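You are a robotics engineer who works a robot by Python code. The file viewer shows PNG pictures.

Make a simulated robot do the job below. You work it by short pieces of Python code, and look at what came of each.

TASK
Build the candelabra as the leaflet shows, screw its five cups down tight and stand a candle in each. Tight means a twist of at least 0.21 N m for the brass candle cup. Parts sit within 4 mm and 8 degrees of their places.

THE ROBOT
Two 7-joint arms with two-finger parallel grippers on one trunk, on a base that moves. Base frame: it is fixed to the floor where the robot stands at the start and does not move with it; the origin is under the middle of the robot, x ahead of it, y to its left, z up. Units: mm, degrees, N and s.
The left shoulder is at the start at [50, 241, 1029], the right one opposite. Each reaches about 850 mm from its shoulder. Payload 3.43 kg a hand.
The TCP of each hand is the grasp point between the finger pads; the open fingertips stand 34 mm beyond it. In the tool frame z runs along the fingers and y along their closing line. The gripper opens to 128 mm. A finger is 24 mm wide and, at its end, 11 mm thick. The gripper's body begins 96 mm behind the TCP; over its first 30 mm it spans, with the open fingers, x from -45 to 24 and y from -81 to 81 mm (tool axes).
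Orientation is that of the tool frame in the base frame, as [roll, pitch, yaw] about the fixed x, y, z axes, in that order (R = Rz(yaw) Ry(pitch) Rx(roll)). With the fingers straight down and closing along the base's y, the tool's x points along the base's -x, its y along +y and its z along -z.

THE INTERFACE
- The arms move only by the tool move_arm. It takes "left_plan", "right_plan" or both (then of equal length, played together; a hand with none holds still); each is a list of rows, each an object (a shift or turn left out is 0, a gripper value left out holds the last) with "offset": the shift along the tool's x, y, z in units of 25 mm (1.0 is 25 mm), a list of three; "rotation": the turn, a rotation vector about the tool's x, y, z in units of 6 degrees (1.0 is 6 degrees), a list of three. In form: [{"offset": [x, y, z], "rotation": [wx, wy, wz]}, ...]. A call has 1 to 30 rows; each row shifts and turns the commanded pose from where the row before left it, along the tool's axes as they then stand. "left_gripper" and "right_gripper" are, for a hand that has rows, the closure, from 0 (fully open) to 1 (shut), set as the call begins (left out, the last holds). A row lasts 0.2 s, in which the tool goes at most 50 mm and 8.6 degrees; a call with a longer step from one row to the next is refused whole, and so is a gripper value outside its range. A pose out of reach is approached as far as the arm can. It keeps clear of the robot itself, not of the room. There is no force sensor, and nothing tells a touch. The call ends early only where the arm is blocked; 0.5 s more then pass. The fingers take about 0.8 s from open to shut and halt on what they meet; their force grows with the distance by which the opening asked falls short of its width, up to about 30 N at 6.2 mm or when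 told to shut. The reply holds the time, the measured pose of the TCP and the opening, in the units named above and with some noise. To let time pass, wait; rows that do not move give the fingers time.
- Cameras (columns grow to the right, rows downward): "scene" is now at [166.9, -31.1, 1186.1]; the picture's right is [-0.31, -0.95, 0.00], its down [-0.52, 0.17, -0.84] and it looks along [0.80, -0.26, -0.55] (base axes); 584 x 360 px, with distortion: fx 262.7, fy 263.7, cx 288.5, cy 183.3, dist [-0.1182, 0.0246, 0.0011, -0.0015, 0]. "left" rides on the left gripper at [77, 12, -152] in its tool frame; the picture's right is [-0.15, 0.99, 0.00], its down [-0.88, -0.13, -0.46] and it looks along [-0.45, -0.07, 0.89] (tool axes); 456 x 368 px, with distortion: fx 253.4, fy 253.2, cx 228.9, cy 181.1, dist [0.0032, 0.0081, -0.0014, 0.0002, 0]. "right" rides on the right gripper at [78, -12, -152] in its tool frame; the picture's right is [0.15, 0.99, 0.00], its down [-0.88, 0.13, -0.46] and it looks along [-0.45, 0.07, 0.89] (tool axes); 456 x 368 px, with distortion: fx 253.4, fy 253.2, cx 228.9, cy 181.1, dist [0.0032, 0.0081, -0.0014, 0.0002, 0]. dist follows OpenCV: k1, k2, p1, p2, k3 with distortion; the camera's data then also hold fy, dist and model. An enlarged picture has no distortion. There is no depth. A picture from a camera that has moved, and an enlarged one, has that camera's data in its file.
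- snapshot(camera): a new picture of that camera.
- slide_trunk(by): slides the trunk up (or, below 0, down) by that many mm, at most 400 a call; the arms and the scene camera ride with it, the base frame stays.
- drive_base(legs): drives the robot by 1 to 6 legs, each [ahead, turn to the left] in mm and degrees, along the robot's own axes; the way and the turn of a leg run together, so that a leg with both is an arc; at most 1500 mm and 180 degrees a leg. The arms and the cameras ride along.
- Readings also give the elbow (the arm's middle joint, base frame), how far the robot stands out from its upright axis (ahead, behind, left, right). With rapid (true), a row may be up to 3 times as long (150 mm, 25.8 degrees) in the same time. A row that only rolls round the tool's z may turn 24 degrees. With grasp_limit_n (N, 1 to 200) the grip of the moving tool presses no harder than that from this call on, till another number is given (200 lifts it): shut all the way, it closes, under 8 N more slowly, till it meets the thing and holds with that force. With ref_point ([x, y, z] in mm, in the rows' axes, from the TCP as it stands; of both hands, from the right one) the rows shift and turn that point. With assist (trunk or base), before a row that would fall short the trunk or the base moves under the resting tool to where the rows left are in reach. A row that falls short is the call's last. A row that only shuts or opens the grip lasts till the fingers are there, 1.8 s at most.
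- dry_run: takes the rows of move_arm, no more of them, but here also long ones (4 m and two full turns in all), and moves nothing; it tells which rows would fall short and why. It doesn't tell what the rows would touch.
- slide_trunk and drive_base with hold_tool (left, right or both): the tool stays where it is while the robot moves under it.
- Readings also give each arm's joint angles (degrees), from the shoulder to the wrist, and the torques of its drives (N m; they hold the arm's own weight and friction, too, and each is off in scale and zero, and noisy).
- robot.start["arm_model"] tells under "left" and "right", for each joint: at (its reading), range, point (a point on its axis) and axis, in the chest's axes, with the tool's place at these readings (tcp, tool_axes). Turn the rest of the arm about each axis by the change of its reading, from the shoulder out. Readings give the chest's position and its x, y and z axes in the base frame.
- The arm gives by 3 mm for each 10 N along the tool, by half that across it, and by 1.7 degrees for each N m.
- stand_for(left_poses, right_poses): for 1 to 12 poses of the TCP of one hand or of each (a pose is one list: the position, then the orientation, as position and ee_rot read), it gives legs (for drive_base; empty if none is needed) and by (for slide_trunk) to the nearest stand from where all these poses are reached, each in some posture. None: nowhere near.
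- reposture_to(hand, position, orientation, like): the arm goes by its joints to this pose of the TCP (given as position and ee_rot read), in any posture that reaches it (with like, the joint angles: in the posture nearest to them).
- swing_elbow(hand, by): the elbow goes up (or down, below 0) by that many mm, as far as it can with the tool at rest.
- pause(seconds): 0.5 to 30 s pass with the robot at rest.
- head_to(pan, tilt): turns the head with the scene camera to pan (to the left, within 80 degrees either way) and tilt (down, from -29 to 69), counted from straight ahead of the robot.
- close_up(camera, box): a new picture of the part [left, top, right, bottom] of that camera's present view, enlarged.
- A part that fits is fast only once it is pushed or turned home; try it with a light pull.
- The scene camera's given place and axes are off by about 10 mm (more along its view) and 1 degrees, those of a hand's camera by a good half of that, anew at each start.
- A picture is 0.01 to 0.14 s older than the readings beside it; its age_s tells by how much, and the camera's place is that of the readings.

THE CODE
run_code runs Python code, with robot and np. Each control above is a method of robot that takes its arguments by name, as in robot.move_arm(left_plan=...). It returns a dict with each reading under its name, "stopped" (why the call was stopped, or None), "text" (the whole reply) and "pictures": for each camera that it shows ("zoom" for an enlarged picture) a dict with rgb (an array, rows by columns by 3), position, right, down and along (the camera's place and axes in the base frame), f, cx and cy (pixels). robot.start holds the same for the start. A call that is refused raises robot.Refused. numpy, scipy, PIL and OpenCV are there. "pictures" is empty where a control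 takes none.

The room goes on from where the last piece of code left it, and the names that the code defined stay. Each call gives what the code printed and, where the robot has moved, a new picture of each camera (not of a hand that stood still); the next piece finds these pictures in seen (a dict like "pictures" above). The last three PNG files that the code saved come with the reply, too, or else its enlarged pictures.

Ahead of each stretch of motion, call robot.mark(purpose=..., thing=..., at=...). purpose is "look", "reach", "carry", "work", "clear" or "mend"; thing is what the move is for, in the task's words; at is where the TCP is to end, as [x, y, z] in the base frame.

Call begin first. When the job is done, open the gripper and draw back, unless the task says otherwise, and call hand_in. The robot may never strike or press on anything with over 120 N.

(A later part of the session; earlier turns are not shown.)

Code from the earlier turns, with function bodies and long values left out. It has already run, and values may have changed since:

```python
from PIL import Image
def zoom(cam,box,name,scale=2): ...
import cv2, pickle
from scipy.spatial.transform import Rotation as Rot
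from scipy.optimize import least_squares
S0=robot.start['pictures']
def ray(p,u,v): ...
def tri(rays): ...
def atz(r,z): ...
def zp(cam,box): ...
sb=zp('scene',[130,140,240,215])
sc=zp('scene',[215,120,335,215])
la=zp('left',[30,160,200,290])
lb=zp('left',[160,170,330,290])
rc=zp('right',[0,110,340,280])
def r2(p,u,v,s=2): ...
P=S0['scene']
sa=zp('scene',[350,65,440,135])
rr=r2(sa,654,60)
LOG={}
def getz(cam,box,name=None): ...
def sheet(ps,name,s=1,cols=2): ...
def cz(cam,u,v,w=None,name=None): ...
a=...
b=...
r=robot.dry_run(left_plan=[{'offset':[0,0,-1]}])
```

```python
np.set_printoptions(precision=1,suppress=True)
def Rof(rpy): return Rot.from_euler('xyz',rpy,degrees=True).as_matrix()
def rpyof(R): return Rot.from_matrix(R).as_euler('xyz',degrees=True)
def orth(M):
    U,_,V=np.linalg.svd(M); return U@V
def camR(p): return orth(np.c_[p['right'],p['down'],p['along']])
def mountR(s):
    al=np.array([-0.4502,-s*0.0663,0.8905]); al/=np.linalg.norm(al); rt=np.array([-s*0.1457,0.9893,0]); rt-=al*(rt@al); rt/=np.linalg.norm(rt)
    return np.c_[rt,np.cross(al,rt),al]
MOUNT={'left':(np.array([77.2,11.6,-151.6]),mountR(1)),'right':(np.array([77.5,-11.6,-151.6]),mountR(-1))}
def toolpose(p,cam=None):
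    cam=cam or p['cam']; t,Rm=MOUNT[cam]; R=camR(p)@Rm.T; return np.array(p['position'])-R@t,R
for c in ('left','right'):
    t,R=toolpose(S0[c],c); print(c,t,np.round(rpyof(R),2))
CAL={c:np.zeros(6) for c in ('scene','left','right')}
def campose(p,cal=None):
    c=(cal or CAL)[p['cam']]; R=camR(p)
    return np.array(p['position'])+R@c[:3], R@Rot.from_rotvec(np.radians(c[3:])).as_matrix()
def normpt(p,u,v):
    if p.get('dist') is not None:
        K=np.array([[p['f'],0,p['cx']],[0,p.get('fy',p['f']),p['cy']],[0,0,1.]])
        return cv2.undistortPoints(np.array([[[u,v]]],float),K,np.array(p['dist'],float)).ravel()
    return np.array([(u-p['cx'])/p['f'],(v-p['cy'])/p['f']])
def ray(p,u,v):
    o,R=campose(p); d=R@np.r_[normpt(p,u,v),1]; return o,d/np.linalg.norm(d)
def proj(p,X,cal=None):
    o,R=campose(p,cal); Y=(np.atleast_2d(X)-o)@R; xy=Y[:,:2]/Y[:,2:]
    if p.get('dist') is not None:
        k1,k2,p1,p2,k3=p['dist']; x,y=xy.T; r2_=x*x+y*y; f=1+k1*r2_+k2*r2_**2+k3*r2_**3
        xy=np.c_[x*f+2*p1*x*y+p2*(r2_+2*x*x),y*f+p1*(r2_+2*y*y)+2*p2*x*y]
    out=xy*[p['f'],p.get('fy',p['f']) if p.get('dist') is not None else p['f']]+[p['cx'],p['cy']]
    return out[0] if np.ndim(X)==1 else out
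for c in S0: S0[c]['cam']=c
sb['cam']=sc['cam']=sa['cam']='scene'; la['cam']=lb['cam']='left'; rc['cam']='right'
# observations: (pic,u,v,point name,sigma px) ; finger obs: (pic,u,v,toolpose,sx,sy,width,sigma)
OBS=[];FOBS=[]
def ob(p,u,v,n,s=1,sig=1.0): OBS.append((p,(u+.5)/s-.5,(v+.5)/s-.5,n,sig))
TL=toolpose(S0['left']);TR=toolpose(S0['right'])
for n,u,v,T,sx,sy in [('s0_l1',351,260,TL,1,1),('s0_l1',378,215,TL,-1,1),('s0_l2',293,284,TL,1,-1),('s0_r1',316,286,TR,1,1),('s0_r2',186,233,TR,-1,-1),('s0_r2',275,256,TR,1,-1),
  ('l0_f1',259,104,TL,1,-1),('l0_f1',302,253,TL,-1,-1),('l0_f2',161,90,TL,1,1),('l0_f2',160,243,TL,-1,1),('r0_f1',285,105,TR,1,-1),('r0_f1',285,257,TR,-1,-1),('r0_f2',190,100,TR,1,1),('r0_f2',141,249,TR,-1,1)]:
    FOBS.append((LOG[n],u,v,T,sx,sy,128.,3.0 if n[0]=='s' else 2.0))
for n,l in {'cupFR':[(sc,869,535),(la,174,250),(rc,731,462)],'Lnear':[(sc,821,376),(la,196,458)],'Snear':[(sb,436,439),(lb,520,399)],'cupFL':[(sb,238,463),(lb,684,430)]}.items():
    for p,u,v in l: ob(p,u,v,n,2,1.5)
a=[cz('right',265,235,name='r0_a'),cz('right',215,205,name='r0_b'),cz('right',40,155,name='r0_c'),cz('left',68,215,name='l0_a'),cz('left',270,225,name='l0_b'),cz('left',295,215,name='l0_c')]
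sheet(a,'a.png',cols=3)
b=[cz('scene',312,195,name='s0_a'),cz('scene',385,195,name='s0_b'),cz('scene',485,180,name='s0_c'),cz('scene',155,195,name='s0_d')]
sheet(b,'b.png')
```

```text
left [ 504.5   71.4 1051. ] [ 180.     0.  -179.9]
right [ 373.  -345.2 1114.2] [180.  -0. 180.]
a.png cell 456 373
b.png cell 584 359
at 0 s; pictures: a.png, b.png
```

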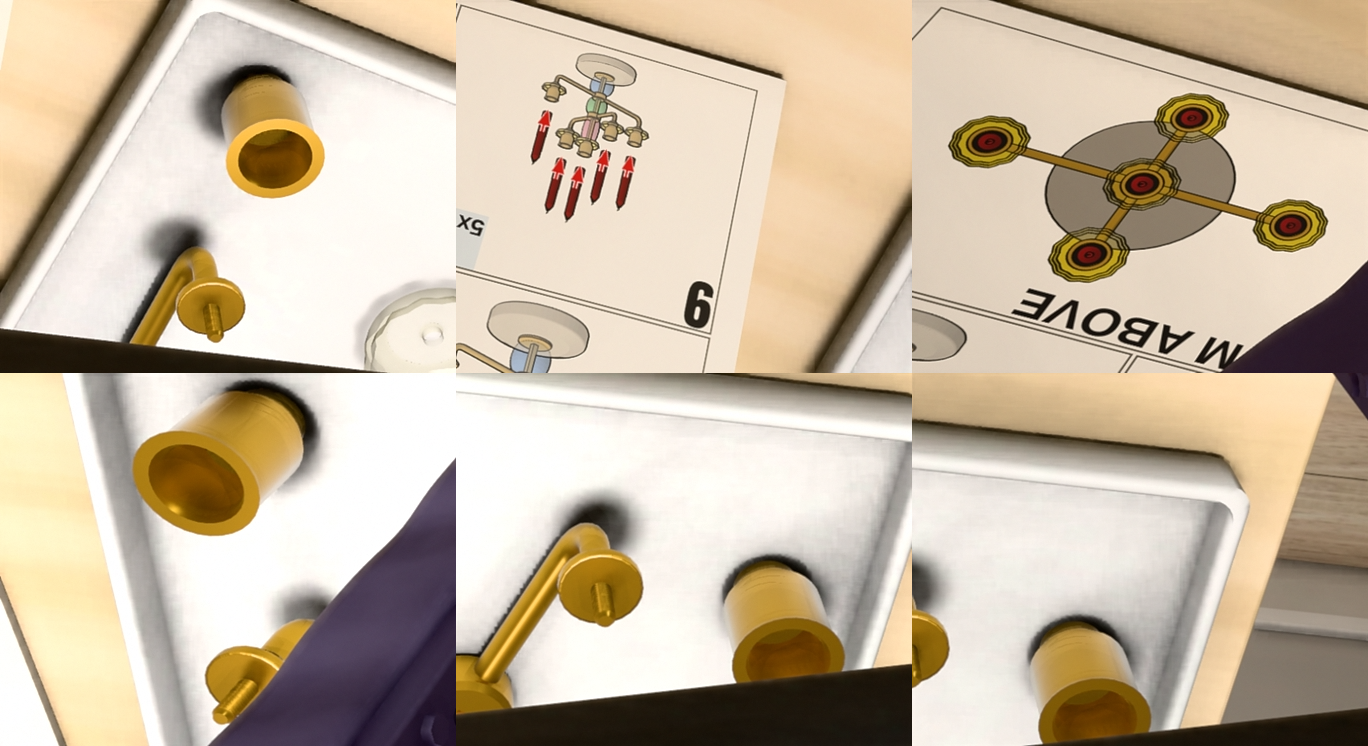

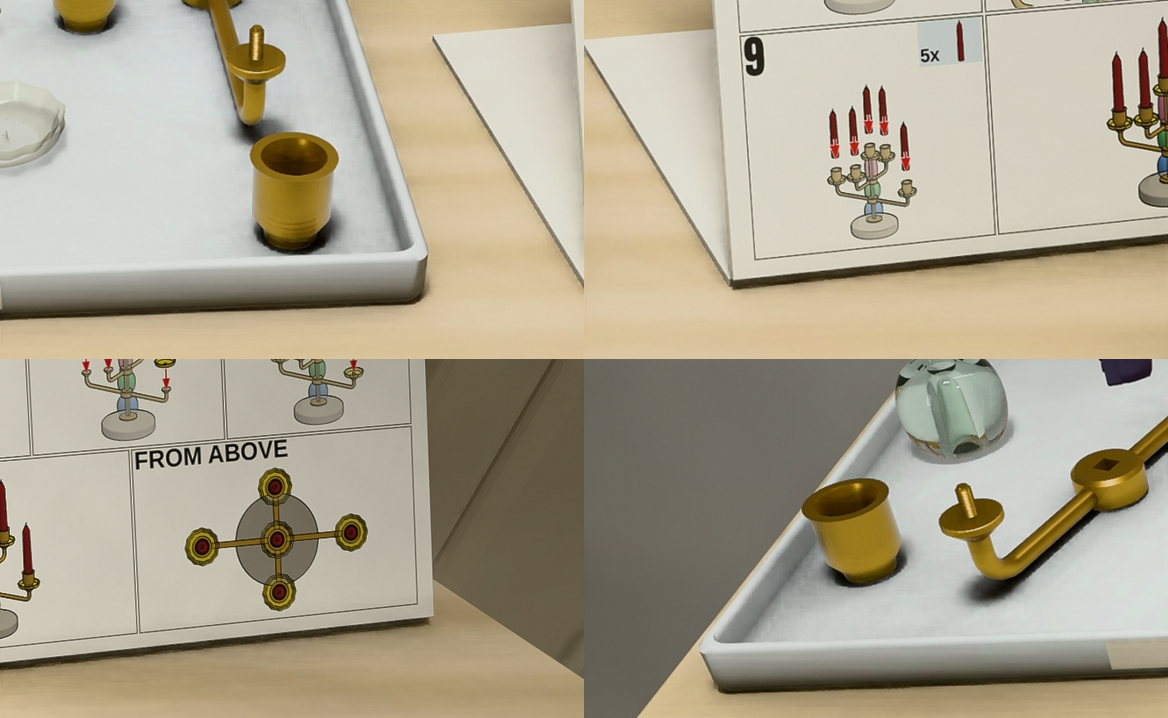

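```python
OBS=[]
def obs(name,*l,s=1,sig=1.2):
    for n,u,v in l: ob(LOG[n],u,v,name,s,sig)
obs('cupFR',('r0_a',275.5,158),('l0_a',196,483-373),('s0_a',294.5,157))
obs('Lnear',('r0_a',215,336),('l0_a',221,716-373),('s0_a',257,28))
obs('Snear',('l0_b',604-456,620-373),('s0_d',963-584,487-359))
obs('cupFL',('l0_b',788-456,659-373),('s0_d',846-584,500-359),sig=2)
obs('leafc',('r0_b',757-456,91),('s0_b',754-584,259))
obs('leaf9',('r0_b',711-456,333),('s0_b',741-584,38))
obs('top_c',('r0_c',1142-912,184),('s0_c',277,539-359))
obs('top_l',('r0_c',1290-912,225),('s0_c',202,547-359))
obs('top_r',('r0_c',989-912,141),('s0_c',351,532-359))
obs('leafc2',('r0_c',942-912,8),('s0_c',417,604-359))
PTS={}
def BA(verbose=True):
    names=sorted({o[3] for o in OBS}); X0=[]
    for n in names: X0.append(tri([ray(p,u,v) for p,u,v,m,s in OBS if m==n])[0])
    cams=['scene','left','right']
    x0=np.r_[np.concatenate([CAL[c] for c in cams]),[0,0,0],np.concatenate(X0)]
    def res(x,parts=False):
        cal={c:x[6*i:6*i+6] for i,c in enumerate(cams)}; fg=x[18:21]; X=x[21:].reshape(-1,3); out=[];o2=[]
        for p,u,v,n,s in OBS:
            Xn=X[names.index(n)]; d=np.linalg.norm(Xn-p['position']); sg=np.hypot(s,p['f']*0.3/d)
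            e=proj(p,Xn,cal)-[u,v]; out+=list(e/sg); o2.append((n,p['cam'],e*d/p['f']))
        for p,u,v,(t,R),sx,sy,w,s in FOBS:
            Xn=t+R@[sx*(12+fg[0]),sy*(w/2+fg[1]),34+fg[2]]; e=proj(p,Xn,cal)-[u,v]; out+=list(e/s); o2.append(('finger',p['cam'],e*np.linalg.norm(Xn-p['position'])/p['f']))
        if parts: return o2
        out+=list(cal['scene']/[7,7,12,.8,.8,.8])+list(cal['left']/[4,4,7,.5,.5,.5])+list(cal['right']/[4,4,7,.5,.5,.5])+list(fg/0.7)
        return np.array(out)
    s=least_squares(res,x0,loss='soft_l1',f_scale=2)
    for i,c in enumerate(cams): CAL[c]=s.x[6*i:6*i+6]
    for i,n in enumerate(names): PTS[n]=s.x[21+3*i:24+3*i]
    cov=np.linalg.inv(s.jac.T@s.jac); sd=np.sqrt(np.diag(cov))
    for i,c in enumerate(cams): print(c,np.round(CAL[c],2).tolist(),'sd',np.round(sd[6*i:6*i+6],2).tolist())
    print('finger',s.x[18:21],'cost',s.cost,len(s.fun))
    if verbose:
        for n,c,e in res(s.x,True):
            if np.linalg.norm(e)>0.6: print('  res',n,c,e)
        for i,n in enumerate(names): print(n,PTS[n],sd[21+3*i:24+3*i])
BA()
```

```text
scene [-7.56, 3.95, -9.88, 0.44, 0.24, 0.61] sd [1.15, 1.97, 0.62, 0.32, 0.13, 0.07]
left [-4.52, 0.79, -10.19, 0.25, -0.14, 0.16] sd [0.95, 1.3, 1.22, 0.34, 0.23, 0.13]
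right [3.18, 0.58, -3.12, -0.04, -0.18, -0.52] sd [1.25, 0.91, 1.17, 0.23, 0.31, 0.13]
finger [-0.7  1.1  0.1] cost 17.28373769276167 93
  res finger scene [ 1.4 -0.2]
  res finger left [ 0.  -0.7]
  res finger right [-0.  1.]
Lnear [ 660.  -229.6  879.8] [2.  1.1 2.6]
Snear [695.5  84.6 878.5] [3.3 0.8 3. ]
cupFL [733.9 137.2 859.2] [4.9 1.5 4.1]
cupFR [ 597.7 -220.3  859.8] [1.8 1.1 2.5]
leaf9 [ 577.1 -329.8  904.6] [1.6 1.2 2.2]
leafc [ 535.4 -322.9  829.3] [1.7 1.4 2.6]
leafc2 [ 470.3 -725.4  826.6] [2.4 6.4 4.4]
top_c [ 500.9 -652.2  860.9] [2.3 4.7 3.6]
top_l [ 507.5 -612.4  860.6] [2.2 4.  3.4]
top_r [ 494.5 -693.   860.4] [2.5 5.6 3.9]
at 0 s; pictures: none, as the robot has not moved
```

```python
P=S0['scene']
cFR=atz(ray(LOG['s0_a'],426,256),838); cFL=atz(ray(LOG['s0_d'],701-584,652-359),838); print(cFR,cFL)
dv=(cFL-cFR)[:2]; TH=np.degrees(np.arctan2(-dv[0],dv[1])); print('table heading',TH)
def uv(X): 
    c,s=np.cos(np.radians(TH)),np.sin(np.radians(TH)); return np.r_[c*X[0]+s*X[1],-s*X[0]+c*X[1],X[2:]]
def xy(U):
    c,s=np.cos(np.radians(TH)),np.sin(np.radians(TH)); return np.r_[c*U[0]-s*U[1],s*U[0]+c*U[1],U[2:]]
for n,(u,v),z in [('tblFL',(107,238),820),('tblFR',(548,218),820),('tblB mid',(345,125),820),('leafBL',(361,213),820),('leafBR',(510,195),820),('leaf foot',(337,171),820),('trayBR',(307,129),838)]:
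    print(n,uv(atz(ray(P,u,v),z)))
print('trayFR',uv(cFR),'FL',uv(cFL))
sd_=zp('scene',[165,85,315,175]); sd_['cam']='scene'
for n,p,u,v,z in [('cupFR',sc,869,535,860),('cupR',sc,603,280,860),('cupM',sc,205,328,860),('cupFL',sb,238,463,860),('cupBL',sd_,160,420,860),('panF',sc,495,512,826),('panM',sc,421,380,826),('panBR',sc,582,238,826),('panBM',sd_,585,530,826),('panBL',sd_,320,532,826),
  ('blue',sc,192,558,850),('green',sb,416,300,846),('pink',sc,258,260,856),('Lnear',sc,821,376,879),('Lfar',sc,725,77,879),('Lhub',sc,764,299,840),('Snear',sb,436,439,879),('Sfar',sb,820,142,879),('Shub',sb,678,404,840),('cand5',sd_,990,383,848),('cand2',sd_,460,395,848),('rackFR',sd_,1076,445,823)]:
    print(n,uv(atz(r2(p,u,v),z)))
rr=r2(sa,654,60)
for z in (1040,1050,1060,1070,1080): print('stem tip',uv(atz(rr,z)))
d=PTS['leaf9']-PTS['leafc']; print('leaf dir',uv(d))
for z in (1060,1080,1100): print('leaf top L',uv(atz(r2(sa,145,150),z)))
```

```text
[ 553.2 -254.2  838. ] [673.9 186.8 838. ]
table heading -15.307856627926355
tblFL [549.  379.5 820. ]
tblFR [ 545.2 -609.6  820. ]
tblB mid [1152.4 -256.1  820. ]
leafBL [ 601.3 -160.4  820. ]
leafBR [ 641.2 -582.5  820. ]
leaf foot [ 788.5 -145.3  820. ]
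trayBR [1068.8  -91.8  838. ]
trayFR [600.7 -99.1 838. ] FL [600.7 358.1 838. ]
cupFR [637.4 -54.8 860. ]
cupR [809.2  21.1 860. ]
cupM [781.1 162.1 860. ]
cupFL [670.6 325.6 860. ]
cupBL [976.8 330.1 860. ]
panF [708.3  59.8 826. ]
panM [799.1  89.9 826. ]
panBR [916.4  29.2 826. ]
panBM [925.9 145.5 826. ]
panBL [931.5 257.8 826. ]
blue [652.5 147.7 850. ]
green [775.4 322.2 846. ]
pink [842.6 152.  856. ]
Lnear [699.8 -46.8 879. ]
Lfar [960.  -34.2 879. ]
Lhub [828.7 -40.3 840. ]
Snear [648.5 265.5 879. ]
Sfar [802.4 207.9 879. ]
Shub [723.8 236.4 840. ]
cand5 [1025.2  -33.   848. ]
cand2 [1027.4  211.3  848. ]
rackFR [1008.7  -72.   823. ]
stem tip [1155.4 -458.1 1040. ]
stem tip [1088.2 -425.7 1050. ]
stem tip [1021.  -393.3 1060. ]
stem tip [ 953.7 -360.9 1070. ]
stem tip [ 886.5 -328.5 1080. ]
leaf dir [42.   4.4 75.3]
leaf top L [ 878.4 -184.  1060. ]
leaf top L [ 766.2 -151.8 1080. ]
leaf top L [ 653.9 -119.7 1100. ]
at 0 s; pictures: 061_zoom.png
```

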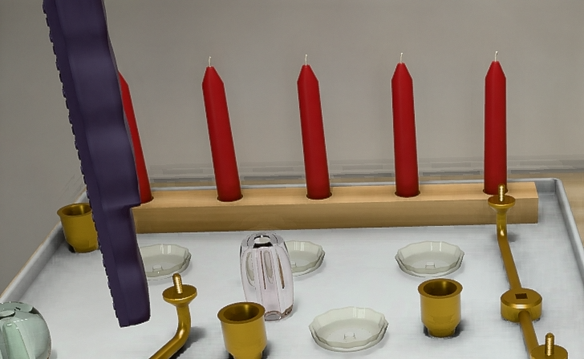

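```python
def legs2pose(legs,x=0,y=0,h=0):
    for a,t in legs:
        t_=np.radians(t); h_=np.radians(h)
        if abs(t)<1e-6: x+=a*np.cos(h_); y+=a*np.sin(h_)
        else: R=a/t_; x+=R*(np.sin(h_+t_)-np.sin(h_)); y+=-R*(np.cos(h_+t_)-np.cos(h_))
        h+=t
    return x,y,h
def q(L=None,R=None):
    kw={}
    f=lambda l:[list(map(float,np.r_[xy(np.array(p[:3],float)),180,0,180+TH+(p[3] if len(p)>3 else 0)])) for p in l]
    if L: kw['left_poses']=f(L)
    if R: kw['right_poses']=f(R)
    r=robot.stand_for(**kw); print(r['text'])
    if r.get('legs') is not None:
        x,y,h=legs2pose(r['legs']); print('   ->',uv(np.array([x,y])),h-TH)
    return r
r=q(R=[(954,-361,1100)]); print(r.keys())
q(R=[(1050,100,870)]); q(L=[(977,330,860)]); q(L=[(930,260,860)],R=[(930,-200,1100)]); q(L=[(880,240,860)],R=[(880,-240,1100)])
sheet([cz('right',350,30,160)],'a.png',2,1)
```

```text
legs: [[0.0, -33.7], [270.4, 0.0], [0.0, 63.7]]
by: 200.0
   -> [256.6 -85.3] 45.307856627926355
dict_keys(['stopped', 'text', 'legs', 'by', 'pictures'])
legs: [[0.0, 32.5], [977.9, 0.0], [0.0, -32.5]]
by: 100.0
   -> [656.8 724.5] 15.307856627926355
legs: [[0.0, 26.6], [335.4, 0.0], [0.0, -116.6]]
by: 0.0
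   -> [249.6 224. ] -74.69214337207364
legs: None
by: None
legs: None
by: None
a.png cell 912 746
at 0 s; pictures: scene, a.png
```

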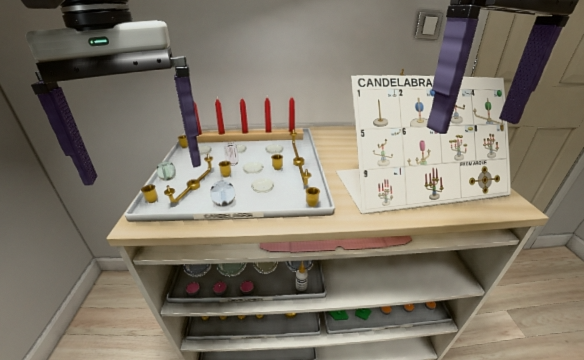

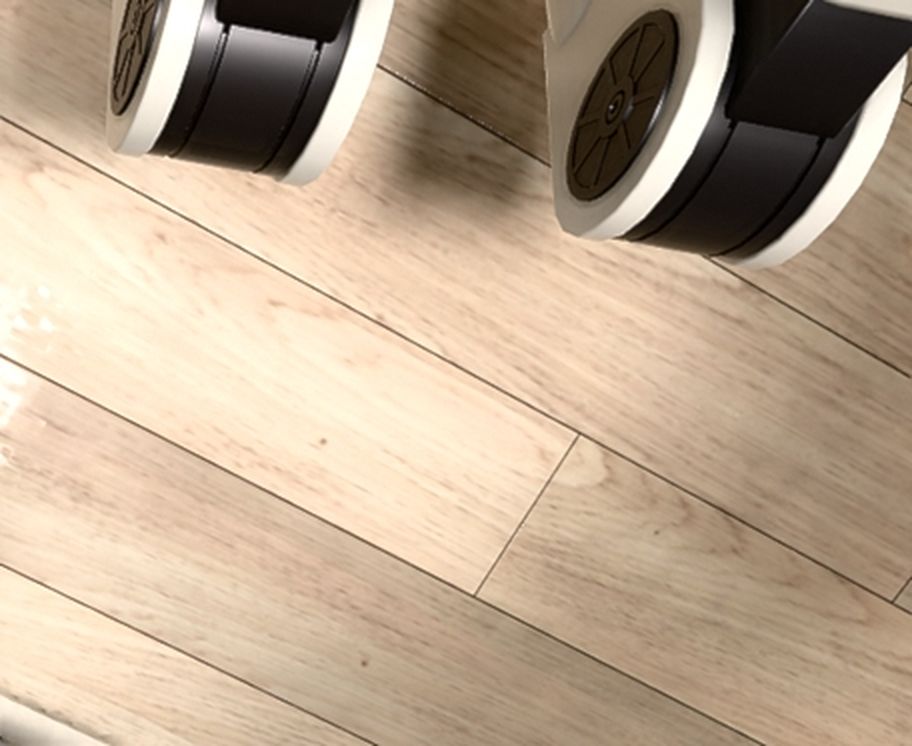

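```python
AM=robot.start['arm_model']
def fk(h,q,full=False):
    m=AM[h]; R=np.eye(3); t=np.zeros(3); pts=[];axs=[]
    for i in range(7):
        a=np.array(m['axis'][i]); a=a/np.linalg.norm(a); p=np.array(m['point'][i])
        pts.append(R@p+t); axs.append(R@a)
        th=np.radians(q[i]-m['at'][i]); K=np.array([[0,-a[2],a[1]],[a[2],0,-a[0]],[-a[1],a[0],0]])
        Ri=np.eye(3)+np.sin(th)*K+(1-np.cos(th))*K@K
        t=t+R@(p-Ri@p); R=R@Ri
    tcp=R@np.array(m['tcp'])+t; Rt=R@np.array(m['tool_axes']).T
    return (tcp,Rt,np.array(pts),np.array(axs)) if full else (tcp,Rt)
def Rz(a): return Rot.from_euler('z',a,degrees=True).as_matrix()
def Ry(a): return Rot.from_euler('y',a,degrees=True).as_matrix()
R_DOWN=np.diag([-1.,1,-1])
def ori(az,lean=0,flip=False):
    "table azimuth of the fingers' lean; camera on the near/under side unless flip"
    R=Rz(az+TH)@Ry(-lean)@R_DOWN
    return R@Rz(180) if flip else R
def ik(h,p,R,q0,qref=None,w=0.02,it=80):
    q=np.array(q0,float); rg=np.array(AM[h]['range']); lo,hi=rg[:,0]+1,rg[:,1]-1
    for k in range(it):
        t,Rt,pts,axs=fk(h,q,True); e=np.r_[p-t,200*Rot.from_matrix(R@Rt.T).as_rotvec()]
        if np.linalg.norm(e)<0.2 and (qref is None or k>10): break
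        J=np.r_[np.cross(axs,t-pts).T,200*axs.T]
        free=np.ones(7,bool)
        for _ in range(3):
            Jf=J*free; dq=Jf.T@np.linalg.solve(Jf@Jf.T+100*np.eye(6),e)
            bad=((q<=lo)&(dq<0))|((q>=hi)&(dq>0))
            if not bad.any(): break
            free&=~bad
        dq=np.degrees(dq); dq*=min(1,20/(np.abs(dq).max()+1e-9)); q=np.clip(q+dq,lo,hi)
    return q,np.linalg.norm(e)
def chest(st): # stand (u,v,heading,trunk) -> chest pose in base frame
    return np.r_[xy(np.array(st[:2],float)),1029+st[3]],Rz(st[2]+TH)
rng=np.random.default_rng(0)
def sols(h,st,U,R,n=25):
    c,Rc=chest(st); p=Rc.T@(xy(np.array(U,float))-c); rg=np.array(AM[h]['range']); out=[]
    for k in range(n):
        q,e=ik(h,p,Rc.T@R,rg[:,0]+(rg[:,1]-rg[:,0])*rng.uniform(.1,.9,7) if k else AM[h]['at'],it=50)
        if e<1:
            pts=fk(h,q,True)[2]; out.append((q,uv(c+Rc@pts[3]),uv(c+Rc@pts[5])))
    return out
for h in ('left','right'):
    pts=fk(h,AM[h]['at'],True)[2]; print(h,np.linalg.norm(pts[3]-pts[1]),np.linalg.norm(pts[5]-pts[3]))
    print([ (a,round(np.linalg.norm((lambda P:P[5]-P[1])(fk(h,[0,60,0,a,0,0,0],True)[2])))) for a in (2,10,20,40,90,144)])
for o in sols('right',(255,60,30,200),(980,-170,1050),ori(0)): print(*o)
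print()
for o in sols('right',(255,60,30,200),(895,-170,890),ori(-70,40)): print(*o)
```

```text
left 310.6667989985412 300.6636160229568
[(2, 611), (10, 611), (20, 608), (40, 587), (90, 460), (144, 227)]
right 310.70825544230394 300.5992847629548
[(2, 611), (10, 611), (20, 608), (40, 587), (90, 460), (144, 227)]
[ -55.8  129.2   29.2   52.   -52.9   79.5 -163.8] [ 690.2 -237.6 1328.9] [ 979.9 -170.  1286. ]
[ 105.    59.5 -105.3   52.    97.4  -92.8   21.6] [ 694.3 -262.  1268.8] [ 979.9 -170.1 1286. ]
[ 116.8   16.1  130.3   52.  -141.6  -74.7  -20.9] [ 701.3  -77.2 1349.9] [ 979.9 -170.1 1286. ]
[ -65.   123.    53.9   52.   -70.4   86.9 -159.8] [ 692.  -256.1 1295.4] [ 979.9 -170.  1286. ]
[  78.7   56.9  -53.1   52.1 -112.5  107.1 -160.3] [ 701.7 -250.2 1204.9] [ 979.8 -170.  1286. ]
[  98.9    9.    93.7   52.  -100.1  -91.5  -30.8] [ 712.5  -33.2 1274.8] [ 979.9 -170.  1286. ]
[-51.6 144.2  -6.3  52.  163.  -70.4   2.8] [ 691.  -178.4 1368.6] [ 979.9 -170.1 1286. ]
[-55.1 130.   26.6  52.  129.3 -78.7  15.6] [ 690.1 -234.7 1332.4] [ 979.9 -170.1 1286. ]
[ 122.7   52.3 -146.    52.   -56.7   81.  -162.7] [ 690.5 -242.4 1322.3] [ 979.9 -170.  1286. ]
[ 112.7   57.8 -121.1   52.   106.4  -88.4   20.7] [ 692.5 -258.3 1288.8] [ 979.8 -170.  1286. ]
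[  71.1   52.2  -33.5   52.    52.9 -112.9   16.2] [ 705.6 -233.2 1180.4] [ 979.8 -170.1 1286. ]
[ 122.3   52.7 -144.7   52.   122.4  -81.3   17.5] [ 690.5 -243.7 1320.6] [ 979.8 -170.  1286. ]
[116.5  15.9 129.6  52.   39.3  75.  158.8] [ 701.5  -75.7 1348.7] [ 979.9 -170.  1286. ]
[-57.8 127.2  35.8  52.  121.9 -81.5  17.6] [ 690.5 -244.2 1319.9] [ 979.8 -170.  1286.1]
[120.1  19.2 138.5  52.   28.2  72.2 163.1] [ 698.7  -94.4 1360.7] [ 979.9 -170.  1286. ]

[  25.9    5.7   17.4   89.1  -43.6 -103.5   66.5] [568.5 -80.  960.2] [ 843.1  -27.4 1070.8]
[  23.3   20.4    2.3   89.1  -24.2 -112.1   79.9] [ 588.4 -151.6  970.1] [ 843.1  -27.4 1070.8]
[  65.7   59.7  -85.2   89.1 -132.   100.7  -47.9] [ 685.3 -267.6 1159. ] [ 843.   -27.4 1070.7]
[  26.5    3.7   19.6   89.1  -46.1 -102.    64.9] [566.4 -69.5 961. ] [ 843.1  -27.4 1070.8]
[ 103.1   50.2 -141.    89.1 -107.9   80.   -36. ] [ 712.5 -220.  1261.1] [ 843.   -27.4 1070.7]
[ 37.  -13.8  42.2  89.1 -67.7 -84.3  53.4] [557.2  26.4 994.8] [ 843.   -27.5 1070.8]
[ 33.3  -9.3  35.4  89.1 -62.  -89.8  56. ] [557.7   0.8 980.5] [ 843.1  -27.4 1070.8]
[  23.2   23.    -0.4   89.1  -20.6 -113.1   82.5] [ 592.6 -162.9  974.4] [ 843.1  -27.4 1070.8]
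[ 67.7  59.8 -88.   89.1  49.2 -99.9 132.8] [ 686.9 -266.8 1163.9] [ 843.1  -27.4 1070.8]
[ 41.1 -17.6  49.1  89.1 -73.1 -79.   51.5] [ 558.3   48.7 1011.4] [ 843.   -27.5 1070.8]
[ 104.3   49.2 -143.3   89.1   73.3  -78.7  144.4] [ 713.4 -215.7 1265.9] [ 843.1  -27.4 1070.8]
[  98.5   53.3 -132.9   89.1   68.   -84.1  142.5] [ 709.3 -233.1 1244.6] [ 843.   -27.4 1070.8]
[  32.7   -8.5   34.3   89.1  119.    90.6 -123.6] [557.9  -3.4 978.6] [ 843.1  -27.4 1070.7]
[  35.6  -12.3   39.8   89.1  114.2   86.2 -125.7] [557.2  17.8 989.5] [ 843.   -27.4 1070.7]
[  91.9   56.3 -122.5   89.1 -116.8   88.6  -39.6] [ 704.6 -245.7 1224.3] [ 843.   -27.4 1070.7]
[  49.2   57.1  -61.6   89.1   37.1 -107.   125.1] [ 669.6 -268.7 1116.5] [ 843.1  -27.4 1070.8]
[ 103.3   50.1 -141.3   89.1   72.2  -79.9  144. ] [ 712.6 -219.6 1261.6] [ 843.1  -27.4 1070.8]
[  39.5  -16.2   46.5   89.1  108.9   81.  -127.8] [ 557.7   40.5 1004.8] [ 843.1  -27.4 1070.7]
at 0 s; pictures: none, as the robot has not moved
```

```python
RD=dict(robot.start)
def upd(r):
    global RD
    for k,v in r.items():
        if k not in('pictures','text'): RD[k]=v
    if r.get('stopped'): print('STOPPED:',r['stopped'])
    return r
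def show(h=None):
    b=RD['robot x, y, heading']
    print('t',RD['t'],'stand',uv(np.array(b[:2])),round(b[2]-TH,1),'chest',RD['chest position'],'head',RD['head pan, tilt'])
    for k in ([h] if h else ['left','right']):
        print(k,'uv',uv(np.array(RD[k+'_position'])),'rot',RD[k+'_ee_rot'],'w',RD[k+'_width'],'elbow',uv(np.array(RD[k+'_elbow'])),'\n   q',RD[k+'_joint angles'],'tau',RD[k+'_joint torques'])
robot.mark(purpose='reach',thing='candelabra foot with stem',at=[float(x) for x in xy(np.array([954,-361,1040.]))])
r=upd(robot.slide_trunk(by=190)); show()
g=xy(np.array([250,40.])); ch=np.degrees(np.arctan2(g[1],g[0])); L=np.linalg.norm(g)*np.radians(ch)/np.sin(np.radians(ch))
print(L,2*ch)
r=upd(robot.drive_base(legs=[[float(L),float(2*ch)]])); print(r['text']); show()
```

```text
t 2.9 stand [-0.8 -0.5] 15.4 chest [0.2, -0.2, 1217.9] head [-17.8, 33.1]
left uv [ 466.4  202.5 1241.3] rot [-180.0, 0.1, -179.9] w 128.0 elbow [ 247.8  357.7 1345.4] 
   q [113.5, 10.8, -77.8, 59.9, 103.1, -115.3, 54.6] tau [22.4, -0.12, 5.18, -0.77, 0.15, 0.04, -0.05]
right uv [ 451.1 -234.1 1302.6] rot [-180.0, 0.0, 180.0] w 128.2 elbow [ 224.7 -404.6 1438.5] 
   q [-11.2, 135.3, 37.1, 87.7, -44.1, 106.8, -155.3] tau [8.09, 7.01, 4.67, -4.37, 0.0, 0.16, 0.09]
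253.67736867902963 -12.435159414208062
t: 5.2
left_position: [761.4, -66.5, 1242.5]
left_ee_rot: [-180.0, 0.0, 167.6]
left_width: 128.0
left_joint angles: [113.5, 10.6, -77.8, 59.6, 103.0, -115.3, 54.5]
left_joint torques: [21.66, 0.43, 4.96, -0.41, 0.13, 0.15, -0.03]
left_elbow: [640.4, 171.8, 1343.9]
right_position: [544.4, -443.5, 1304.8]
right_ee_rot: [180.0, 0.0, 167.6]
right_width: 128.2
right_joint angles: [-11.3, 135.4, 37.2, 87.6, -44.1, 106.8, -155.3]
right_joint torques: [7.95, 6.16, 4.4, -4.12, -0.07, 0.09, 0.14]
right_elbow: [264.6, -491.3, 1440.2]
trunk travel left (down, up): [-389.0, 12.0]
robot x, y, heading: [256.7, -26.2, -12.7]
stands out: [551.0, 280.0, 349.0, 523.0]
chest position: [256.1, -28.2, 1217.5]
chest axes: [[0.9764, -0.216, 0.0002], [0.216, 0.9764, -0.0001], [-0.0002, 0.0001, 1.0]]
head pan, tilt: [-17.8, 33.1]
t 5.2 stand [254.5  42.5] 2.6 chest [256.1, -28.2, 1217.5] head [-17.8, 33.1]
left uv [ 751.9  136.9 1242.5] rot [-180.0, 0.0, 167.6] w 128.0 elbow [ 572.3  334.8 1343.9] 
   q [113.5, 10.6, -77.8, 59.6, 103.0, -115.3, 54.5] tau [21.66, 0.43, 4.96, -0.41, 0.13, 0.15, -0.03]
right uv [ 642.2 -284.  1304.8] rot [180.0, 0.0, 167.6] w 128.2 elbow [ 384.9 -404.  1440.2] 
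   q [-11.3, 135.4, 37.2, 87.6, -44.1, 106.8, -155.3] tau [7.95, 6.16, 4.4, -4.12, -0.07, 0.09, 0.14]
at 5 s; pictures: scene, right, left
```

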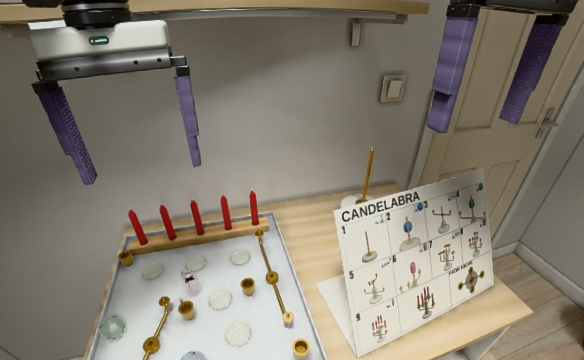

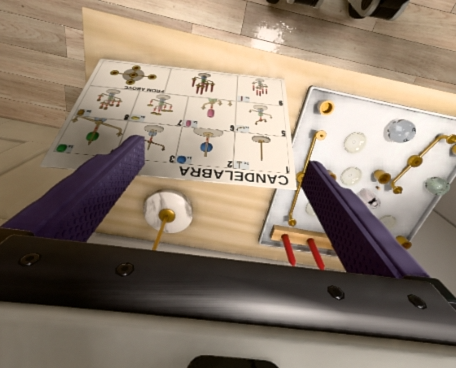

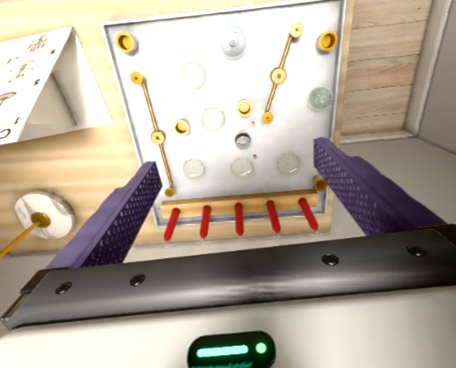

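```python
for c in seen: seen[c]['cam']=c; LOG['v1_'+c]=seen[c]
sheet([cz('scene',365,160,name='s1_stem'),cz('scene',360,200,name='s1_foot'),cz('scene',285,330,name='s1_a'),cz('scene',255,240,name='s1_b'),cz('scene',160,230,name='s1_c'),cz('scene',150,320,name='s1_d')],'a.png')
sheet([cz('left',135,55,name='l1_a'),cz('left',305,45,name='l1_b'),cz('left',180,200,name='l1_c'),cz('left',265,100,name='l1_d'),cz('left',40,220,name='l1_e'),cz('left',290,205,name='l1_f')],'b.png',cols=3)
sheet([cz('right',168,215,name='r1_a'),cz('right',325,120,name='r1_b'),cz('right',300,235,name='r1_c'),cz('right',405,160,name='r1_d'),cz('right',135,80,name='r1_e'),cz('right',260,105,name='r1_f')],'c.png',cols=3)
```

```text
a.png cell 584 359
b.png cell 456 373
c.png cell 456 373
at 5 s; pictures: a.png, b.png, c.png
```

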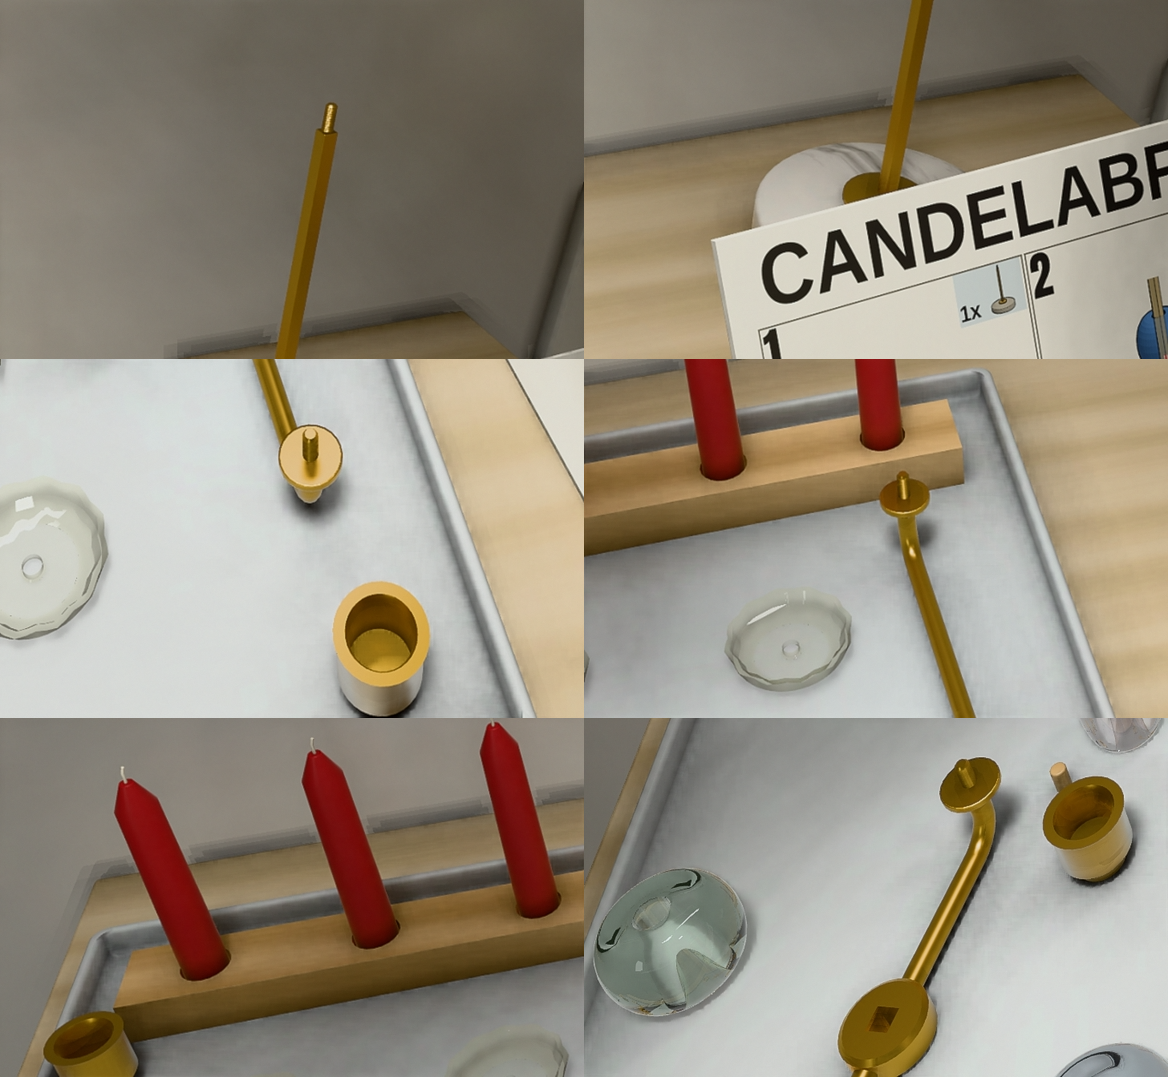

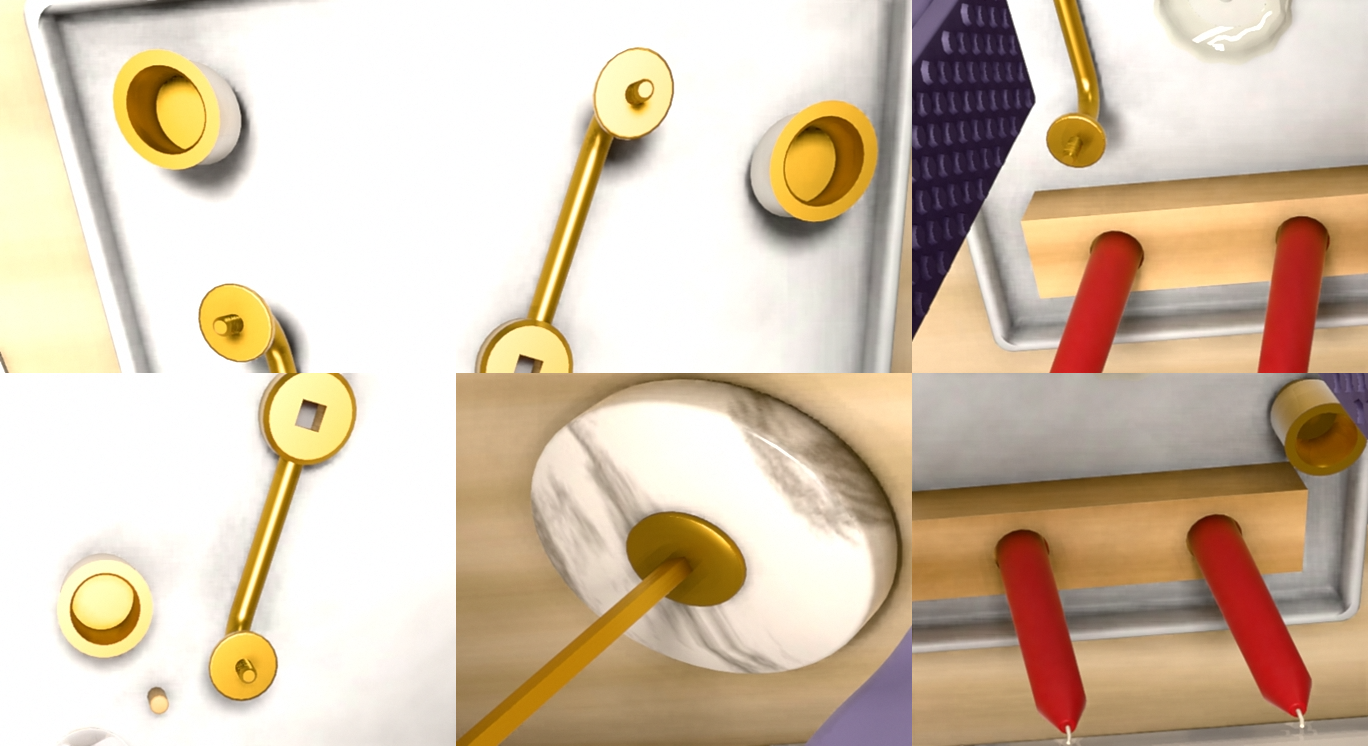

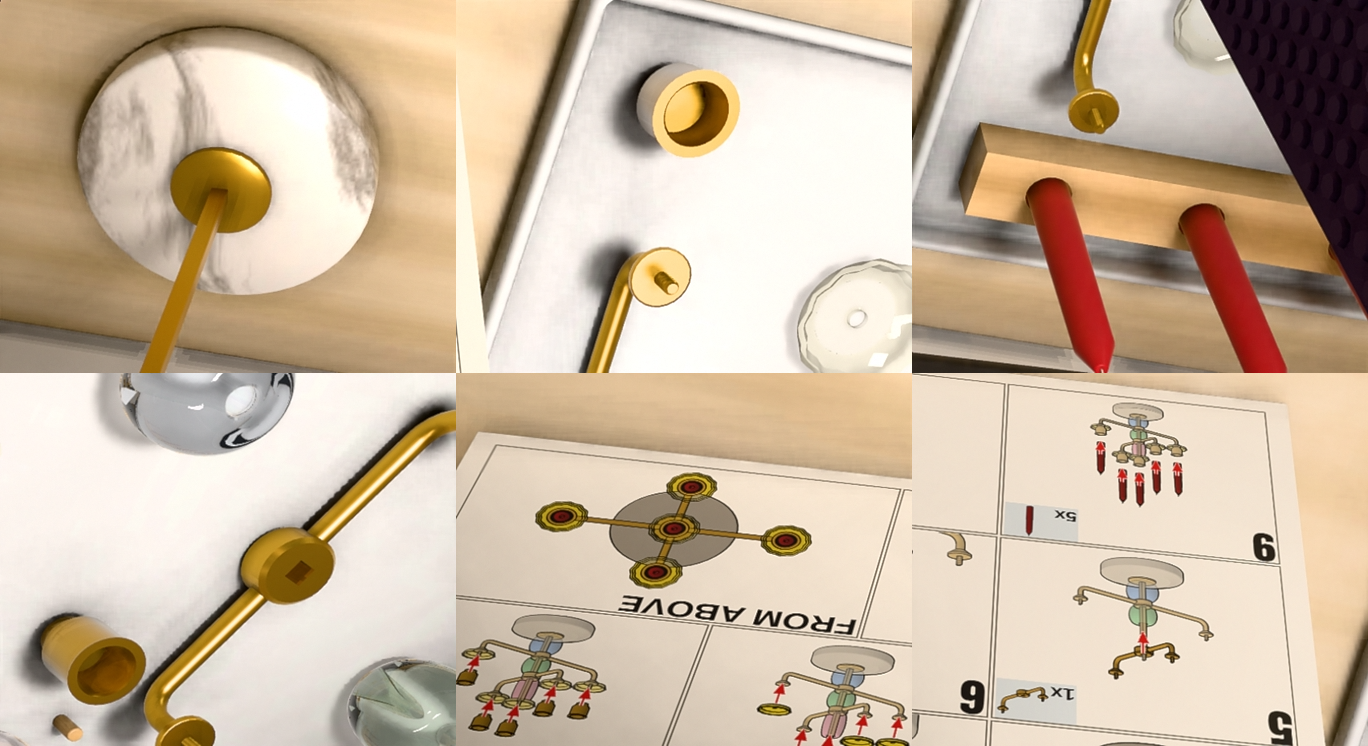

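```python
def obc(name,cw,ch,*l,sig=1.2):
    for n,u,v in l: ob(LOG[n],u%cw,v%ch,name,1,sig)
def os_(name,n,u,v,sig=1.2):
    cw,ch=(584,359) if LOG[n]['cam']=='scene' else (456,373); ob(LOG[n],u%cw,v%ch,name,1,sig)
for name,l in {'cupFR':[('s1_a',381,633),('l1_a',166.5,109),('r1_b',695.5,113)],
 'Lnear':[('s1_a',310,435),('l1_a',222,326),('r1_b',671,288)],
 'Lfar':[('s1_b',902,476),('l1_c',1071,152),('r1_c',1100,128)],
 'Snear':[('l1_b',645,89)],'cupFL':[('l1_b',827,160)],
 'Sfar':[('s1_d',962,764),('l1_d',248,675)],
 'Shub':[('s1_d',883,1020),('l1_d',311,415),('r1_d',299,572)],
 'cupM':[('s1_d',1084,813),('l1_d',105,610),('r1_d',106,672)],
 'peg':[('s1_d',1058,769),('l1_d',159,704),('r1_d',75,734)],
 'cupBL':[('s1_c',84,1039),('l1_f',1325,438)],
 'rackFRtop':[('s1_b',962,433),('l1_c',1022,222),('r1_c',982,153)],
 'top_c':[('r1_e',674,528)],'top_l':[('r1_e',785,541)],'top_r':[('r1_e',561,516)],'leafc2':[('r1_e',496,445)],'leafc':[('r1_f',1266,412)],'leaf9':[('r1_f',1279,564)],
 'cand1':[('s1_c',126,781),('l1_f',1300,709)],'cand2':[('s1_c',314,751),('l1_f',1068,727)],
 'stembase':[('l1_e',683,566),('r1_a',218,193),('s1_foot',889,189)],
 'stemtip':[('s1_stem',332,106)]}.items():
    for n,u,v in l: os_(name,n,u,v,3 if name=='stembase' else 1.3)
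ob(sa,654,63,'stemtip',2,1.5); ob(sc,725,79,'Lfar',2,1.2); ob(sb,820,144,'Sfar',2,1.2); ob(sc,205,328,'cupM',2,1.2); ob(sb,678,404,'Shub',2,1.2)
ob(sa,145,150,'leafTL',2,1.5); os_('leafTL','s1_foot',715,239)
# per-view pose slack: every distinct camera pose gets a small 6-dof error, every stand a planar error
def pkey(p): return (p['cam'],)+tuple(np.round(p['position'],1))
for p,*_ in OBS: p.setdefault('stand',0 if p['position'][2]<1300 else 1)
def BA(verbose=True,sig_t=0.4,sig_r=0.06):
    names=sorted({o[3] for o in OBS if sum(m[3]==o[3] for m in OBS)>1}); O=[o for o in OBS if o[3] in names]
    X0=[PTS[n] if n in PTS else tri([ray(p,u,v) for p,u,v,m,s in O if m==n])[0] for n in names]
    cams=['scene','left','right']; keys=sorted({pkey(o[0]) for o in O}); stands=sorted({o[0].get('stand',0) for o in O})
    nk,ns=len(keys),len(stands); i0=21; i1=i0+6*nk; i2=i1+3*ns
    x0=np.r_[np.concatenate([CAL[c] for c in cams]),np.zeros(3+6*nk+3*ns),np.concatenate(X0)]
    pre=[(np.array(p['position']),camR(p),normpt(p,u,v),p['f'],cams.index(p['cam']),keys.index(pkey(p)),stands.index(p.get('stand',0)),names.index(n),s) for p,u,v,n,s in O]
    PO,PR,PN,PF,PC,PK,PS,PI,PG=[np.array(z) for z in zip(*pre)]
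    def res(x,parts=False):
        cal=x[:18].reshape(3,6); fg=x[18:21]; dk=x[i0:i1].reshape(-1,6); ds=x[i1:i2].reshape(-1,3); X=x[i2:].reshape(-1,3)
        c=cal[PC]+dk[PK]; Xw=X[PI]+np.c_[ds[PS,:2],np.zeros(len(PS))]; Xw=Xw+np.radians(ds[PS,2])[:,None]*np.cross([0,0,1],Xw-[250,-30,0])
        Y=np.einsum('nji,nj->ni',PR,Xw-PO)-c[:,:3]; Y=Rot.from_rotvec(-np.radians(c[:,3:])).apply(Y)
        e=Y[:,:2]/Y[:,2:]-PN; out=list((e*(PF/PG)[:,None]).ravel()); o2=[(o[3],o[0]['cam'],ee*y[2]) for o,ee,y in zip(O,e,Y)]
        cd={c:cal[i] for i,c in enumerate(cams)}
        for p,u,v,(t,R),sx,sy,w,s in FOBS:
            Xn=t+R@[sx*(12+fg[0]),sy*(w/2+fg[1]),34+fg[2]]; e=proj(p,Xn,cd)-[u,v]; out+=list(e/s); o2.append(('finger',p['cam'],e*np.linalg.norm(Xn-p['position'])/p['f']))
        if parts: return o2
        out+=list(cal[0]/[7,7,12,.8,.8,.8])+list(cal[1]/[4,4,7,.5,.5,.5])+list(cal[2]/[4,4,7,.5,.5,.5])+list(fg/0.7)+list((dk/([sig_t]*3+[sig_r]*3)).ravel())
        out+=list((ds/np.array([[3,3,.3] if s!=stands[-1] else [.01,.01,.001] for s in stands])).ravel())
        return np.array(out)
    s=least_squares(res,x0,loss='soft_l1',f_scale=2,max_nfev=40)
    for i,c in enumerate(cams): CAL[c]=s.x[6*i:6*i+6]
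    for i,n in enumerate(names): PTS[n]=s.x[i2+3*i:i2+3+3*i]
    cov=np.linalg.inv(s.jac.T@s.jac); sd=np.sqrt(np.diag(cov))
    for i,c in enumerate(cams): print(c,np.round(CAL[c],2).tolist(),'sd',np.round(sd[6*i:6*i+6],2).tolist())
    print('finger',s.x[18:21],'cost',round(s.cost,1),len(s.fun),'stands',np.round(s.x[i1:i2],2).tolist())
    for n,c,e in res(s.x,True):
        if np.linalg.norm(e)>0.8: print('  res',n,c,e)
    if verbose:
        for i,n in enumerate(names):
            if verbose is True or n in verbose: print(n,uv(PTS[n]),sd[i2+3*i:i2+3+3*i])
BA()
```

```text
scene [-8.55, 2.87, -9.91, 0.26, 0.35, 0.64] sd [0.94, 1.2, 0.6, 0.18, 0.11, 0.06]
left [-4.09, 0.8, -9.71, 0.27, -0.24, 0.03] sd [0.61, 0.69, 0.97, 0.16, 0.14, 0.09]
right [2.79, 0.91, -2.66, 0.07, -0.09, -0.3] sd [0.45, 0.66, 0.94, 0.15, 0.11, 0.1]
finger [-0.7  0.9  0.1] cost 45.1 231 stands [1.05, -0.93, -0.06, -0.0, 0.0, 0.0]
  res Lfar right [ 0.1 -1.1]
  res cupM scene [-0.2 -0.9]
  res rackFRtop scene [0.5 4.5]
  res rackFRtop right [0.6 0.6]
  res stembase scene [-0.8  0.1]
  res cupM scene [0.5 0.9]
  res finger scene [ 1.3 -0.2]
  res finger right [-0.   1.4]
Lfar [956.2 -33.7 878.2] [1.3 0.9 2.2]
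Lnear [696.6 -46.4 878.9] [0.9 0.7 1.5]
Sfar [800.1 208.4 878. ] [1.1 0.9 1.9]
Shub [722.5 237.2 839.1] [1.1 1.1 1.9]
Snear [645.5 265.7 879. ] [1.  1.  1.5]
cand1 [1026.3  293.2  964. ] [3.1 1.1 3.2]
cand2 [1025.6  210.9  964.9] [2.7 0.9 3. ]
cupBL [976.3 333.1 857.1] [2.8 1.4 3.5]
cupFL [669.3 327.  858.9] [1.1 1.2 1.8]
cupFR [633.8 -53.8 859.3] [1.  0.7 1.4]
cupM [776.6 161.8 859.8] [1.1 0.9 1.9]
leaf9 [ 643.1 -164.9  903.6] [1.  0.7 1.4]
leafTL [ 746.7 -146.1 1082.8] [1.3 1.2 1.5]
leafc [ 599.9 -169.2  829.3] [1.1 0.8 1.5]
leafc2 [ 640.9 -572.   828.3] [1.5 1.4 2. ]
peg [817.3 180.2 837. ] [1.3 1.  2.2]
rackFRtop [1004.4  -72.   849. ] [1.5 1.  2.6]
stembase [1013.6 -391.5  858.5] [2.  2.3 3.4]
stemtip [1010.  -388.7 1059.5] [3.1 3.4 2.4]
top_c [ 651.8 -494.4  861.9] [1.3 1.1 1.8]
top_l [ 648.2 -454.7  861.2] [1.3 1.  1.7]
top_r [ 656.  -534.9  861.7] [1.4 1.3 1.8]
at 5 s; pictures: none, as the robot has not moved
```

```python
OBS=[o for o in OBS if not(o[3]=='rackFRtop' and o[0]['cam']=='scene')]
from PIL import ImageDraw
def circ(c,r,n=72,R=None):
    a=np.linspace(0,2*np.pi,n+1); P=np.c_[r*np.cos(a),r*np.sin(a),0*a]
    return np.array(c)+(P if R is None else P@R.T)
def overlay(p,curves,s=2,crop=None,pts=()):
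    im=Image.fromarray(p['rgb']); im=im.resize((im.width*s,im.height*s),Image.BICUBIC); d=ImageDraw.Draw(im)
    cols=['#00ffff','#ff00ff','#00ff00','#ff0000','#0000ff']
    for k,c in enumerate(curves):
        q=(proj(p,np.array(c))+.5)*s-.5; d.line([tuple(x) for x in q],fill=cols[k%5],width=1)
    for X in pts:
        u,v=(proj(p,np.array(X))+.5)*s-.5; d.line([(u-5,v),(u+5,v)],fill='#00ffff'); d.line([(u,v-5),(u,v+5)],fill='#00ffff')
    if crop: im=im.crop([c*s for c in crop])
    return np.array(im)
S=xy(np.array([1012.5,-390.5,0]))
def sq(c,w,az):
    return np.array(c)+(np.array([[1,1,0],[1,-1,0],[-1,-1,0],[-1,1,0],[1,1,0]])*w/2)@Rz(az+TH).T
cur=[circ(S+[0,0,820],65),circ(S+[0,0,848],65),circ(S+[0,0,852],21)]
sheet([overlay(LOG[n],cur) for n in('r1_a','l1_e')],'a.png')
for n in ('s1_stem',): 
    im=Image.fromarray(LOG[n]['rgb']).crop((270,90,390,210)).resize((720,720),Image.BICUBIC)
im2=Image.fromarray(LOG['r1_a']['rgb']).crop((160,150,280,270)).resize((720,720),Image.BICUBIC)
sheet([np.array(im),np.array(im2)],'b.png')
P1=LOG['v1_scene']
print('wall foot',uv(atz(ray(LOG['s1_foot'],900-584,88),820)),uv(atz(ray(LOG['s1_foot'],1075-584,73),820)))
sheet([getz('scene',[290,0,450,100],'s1_shelf')],'c.png',2,1)
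```

```text
a.png cell 912 746
b.png cell 720 720
wall foot [1156.7 -487.9  820. ] [1140.4 -611.6  820. ]
c.png cell 1168 718
at 5 s; pictures: a.png, b.png, c.png
```

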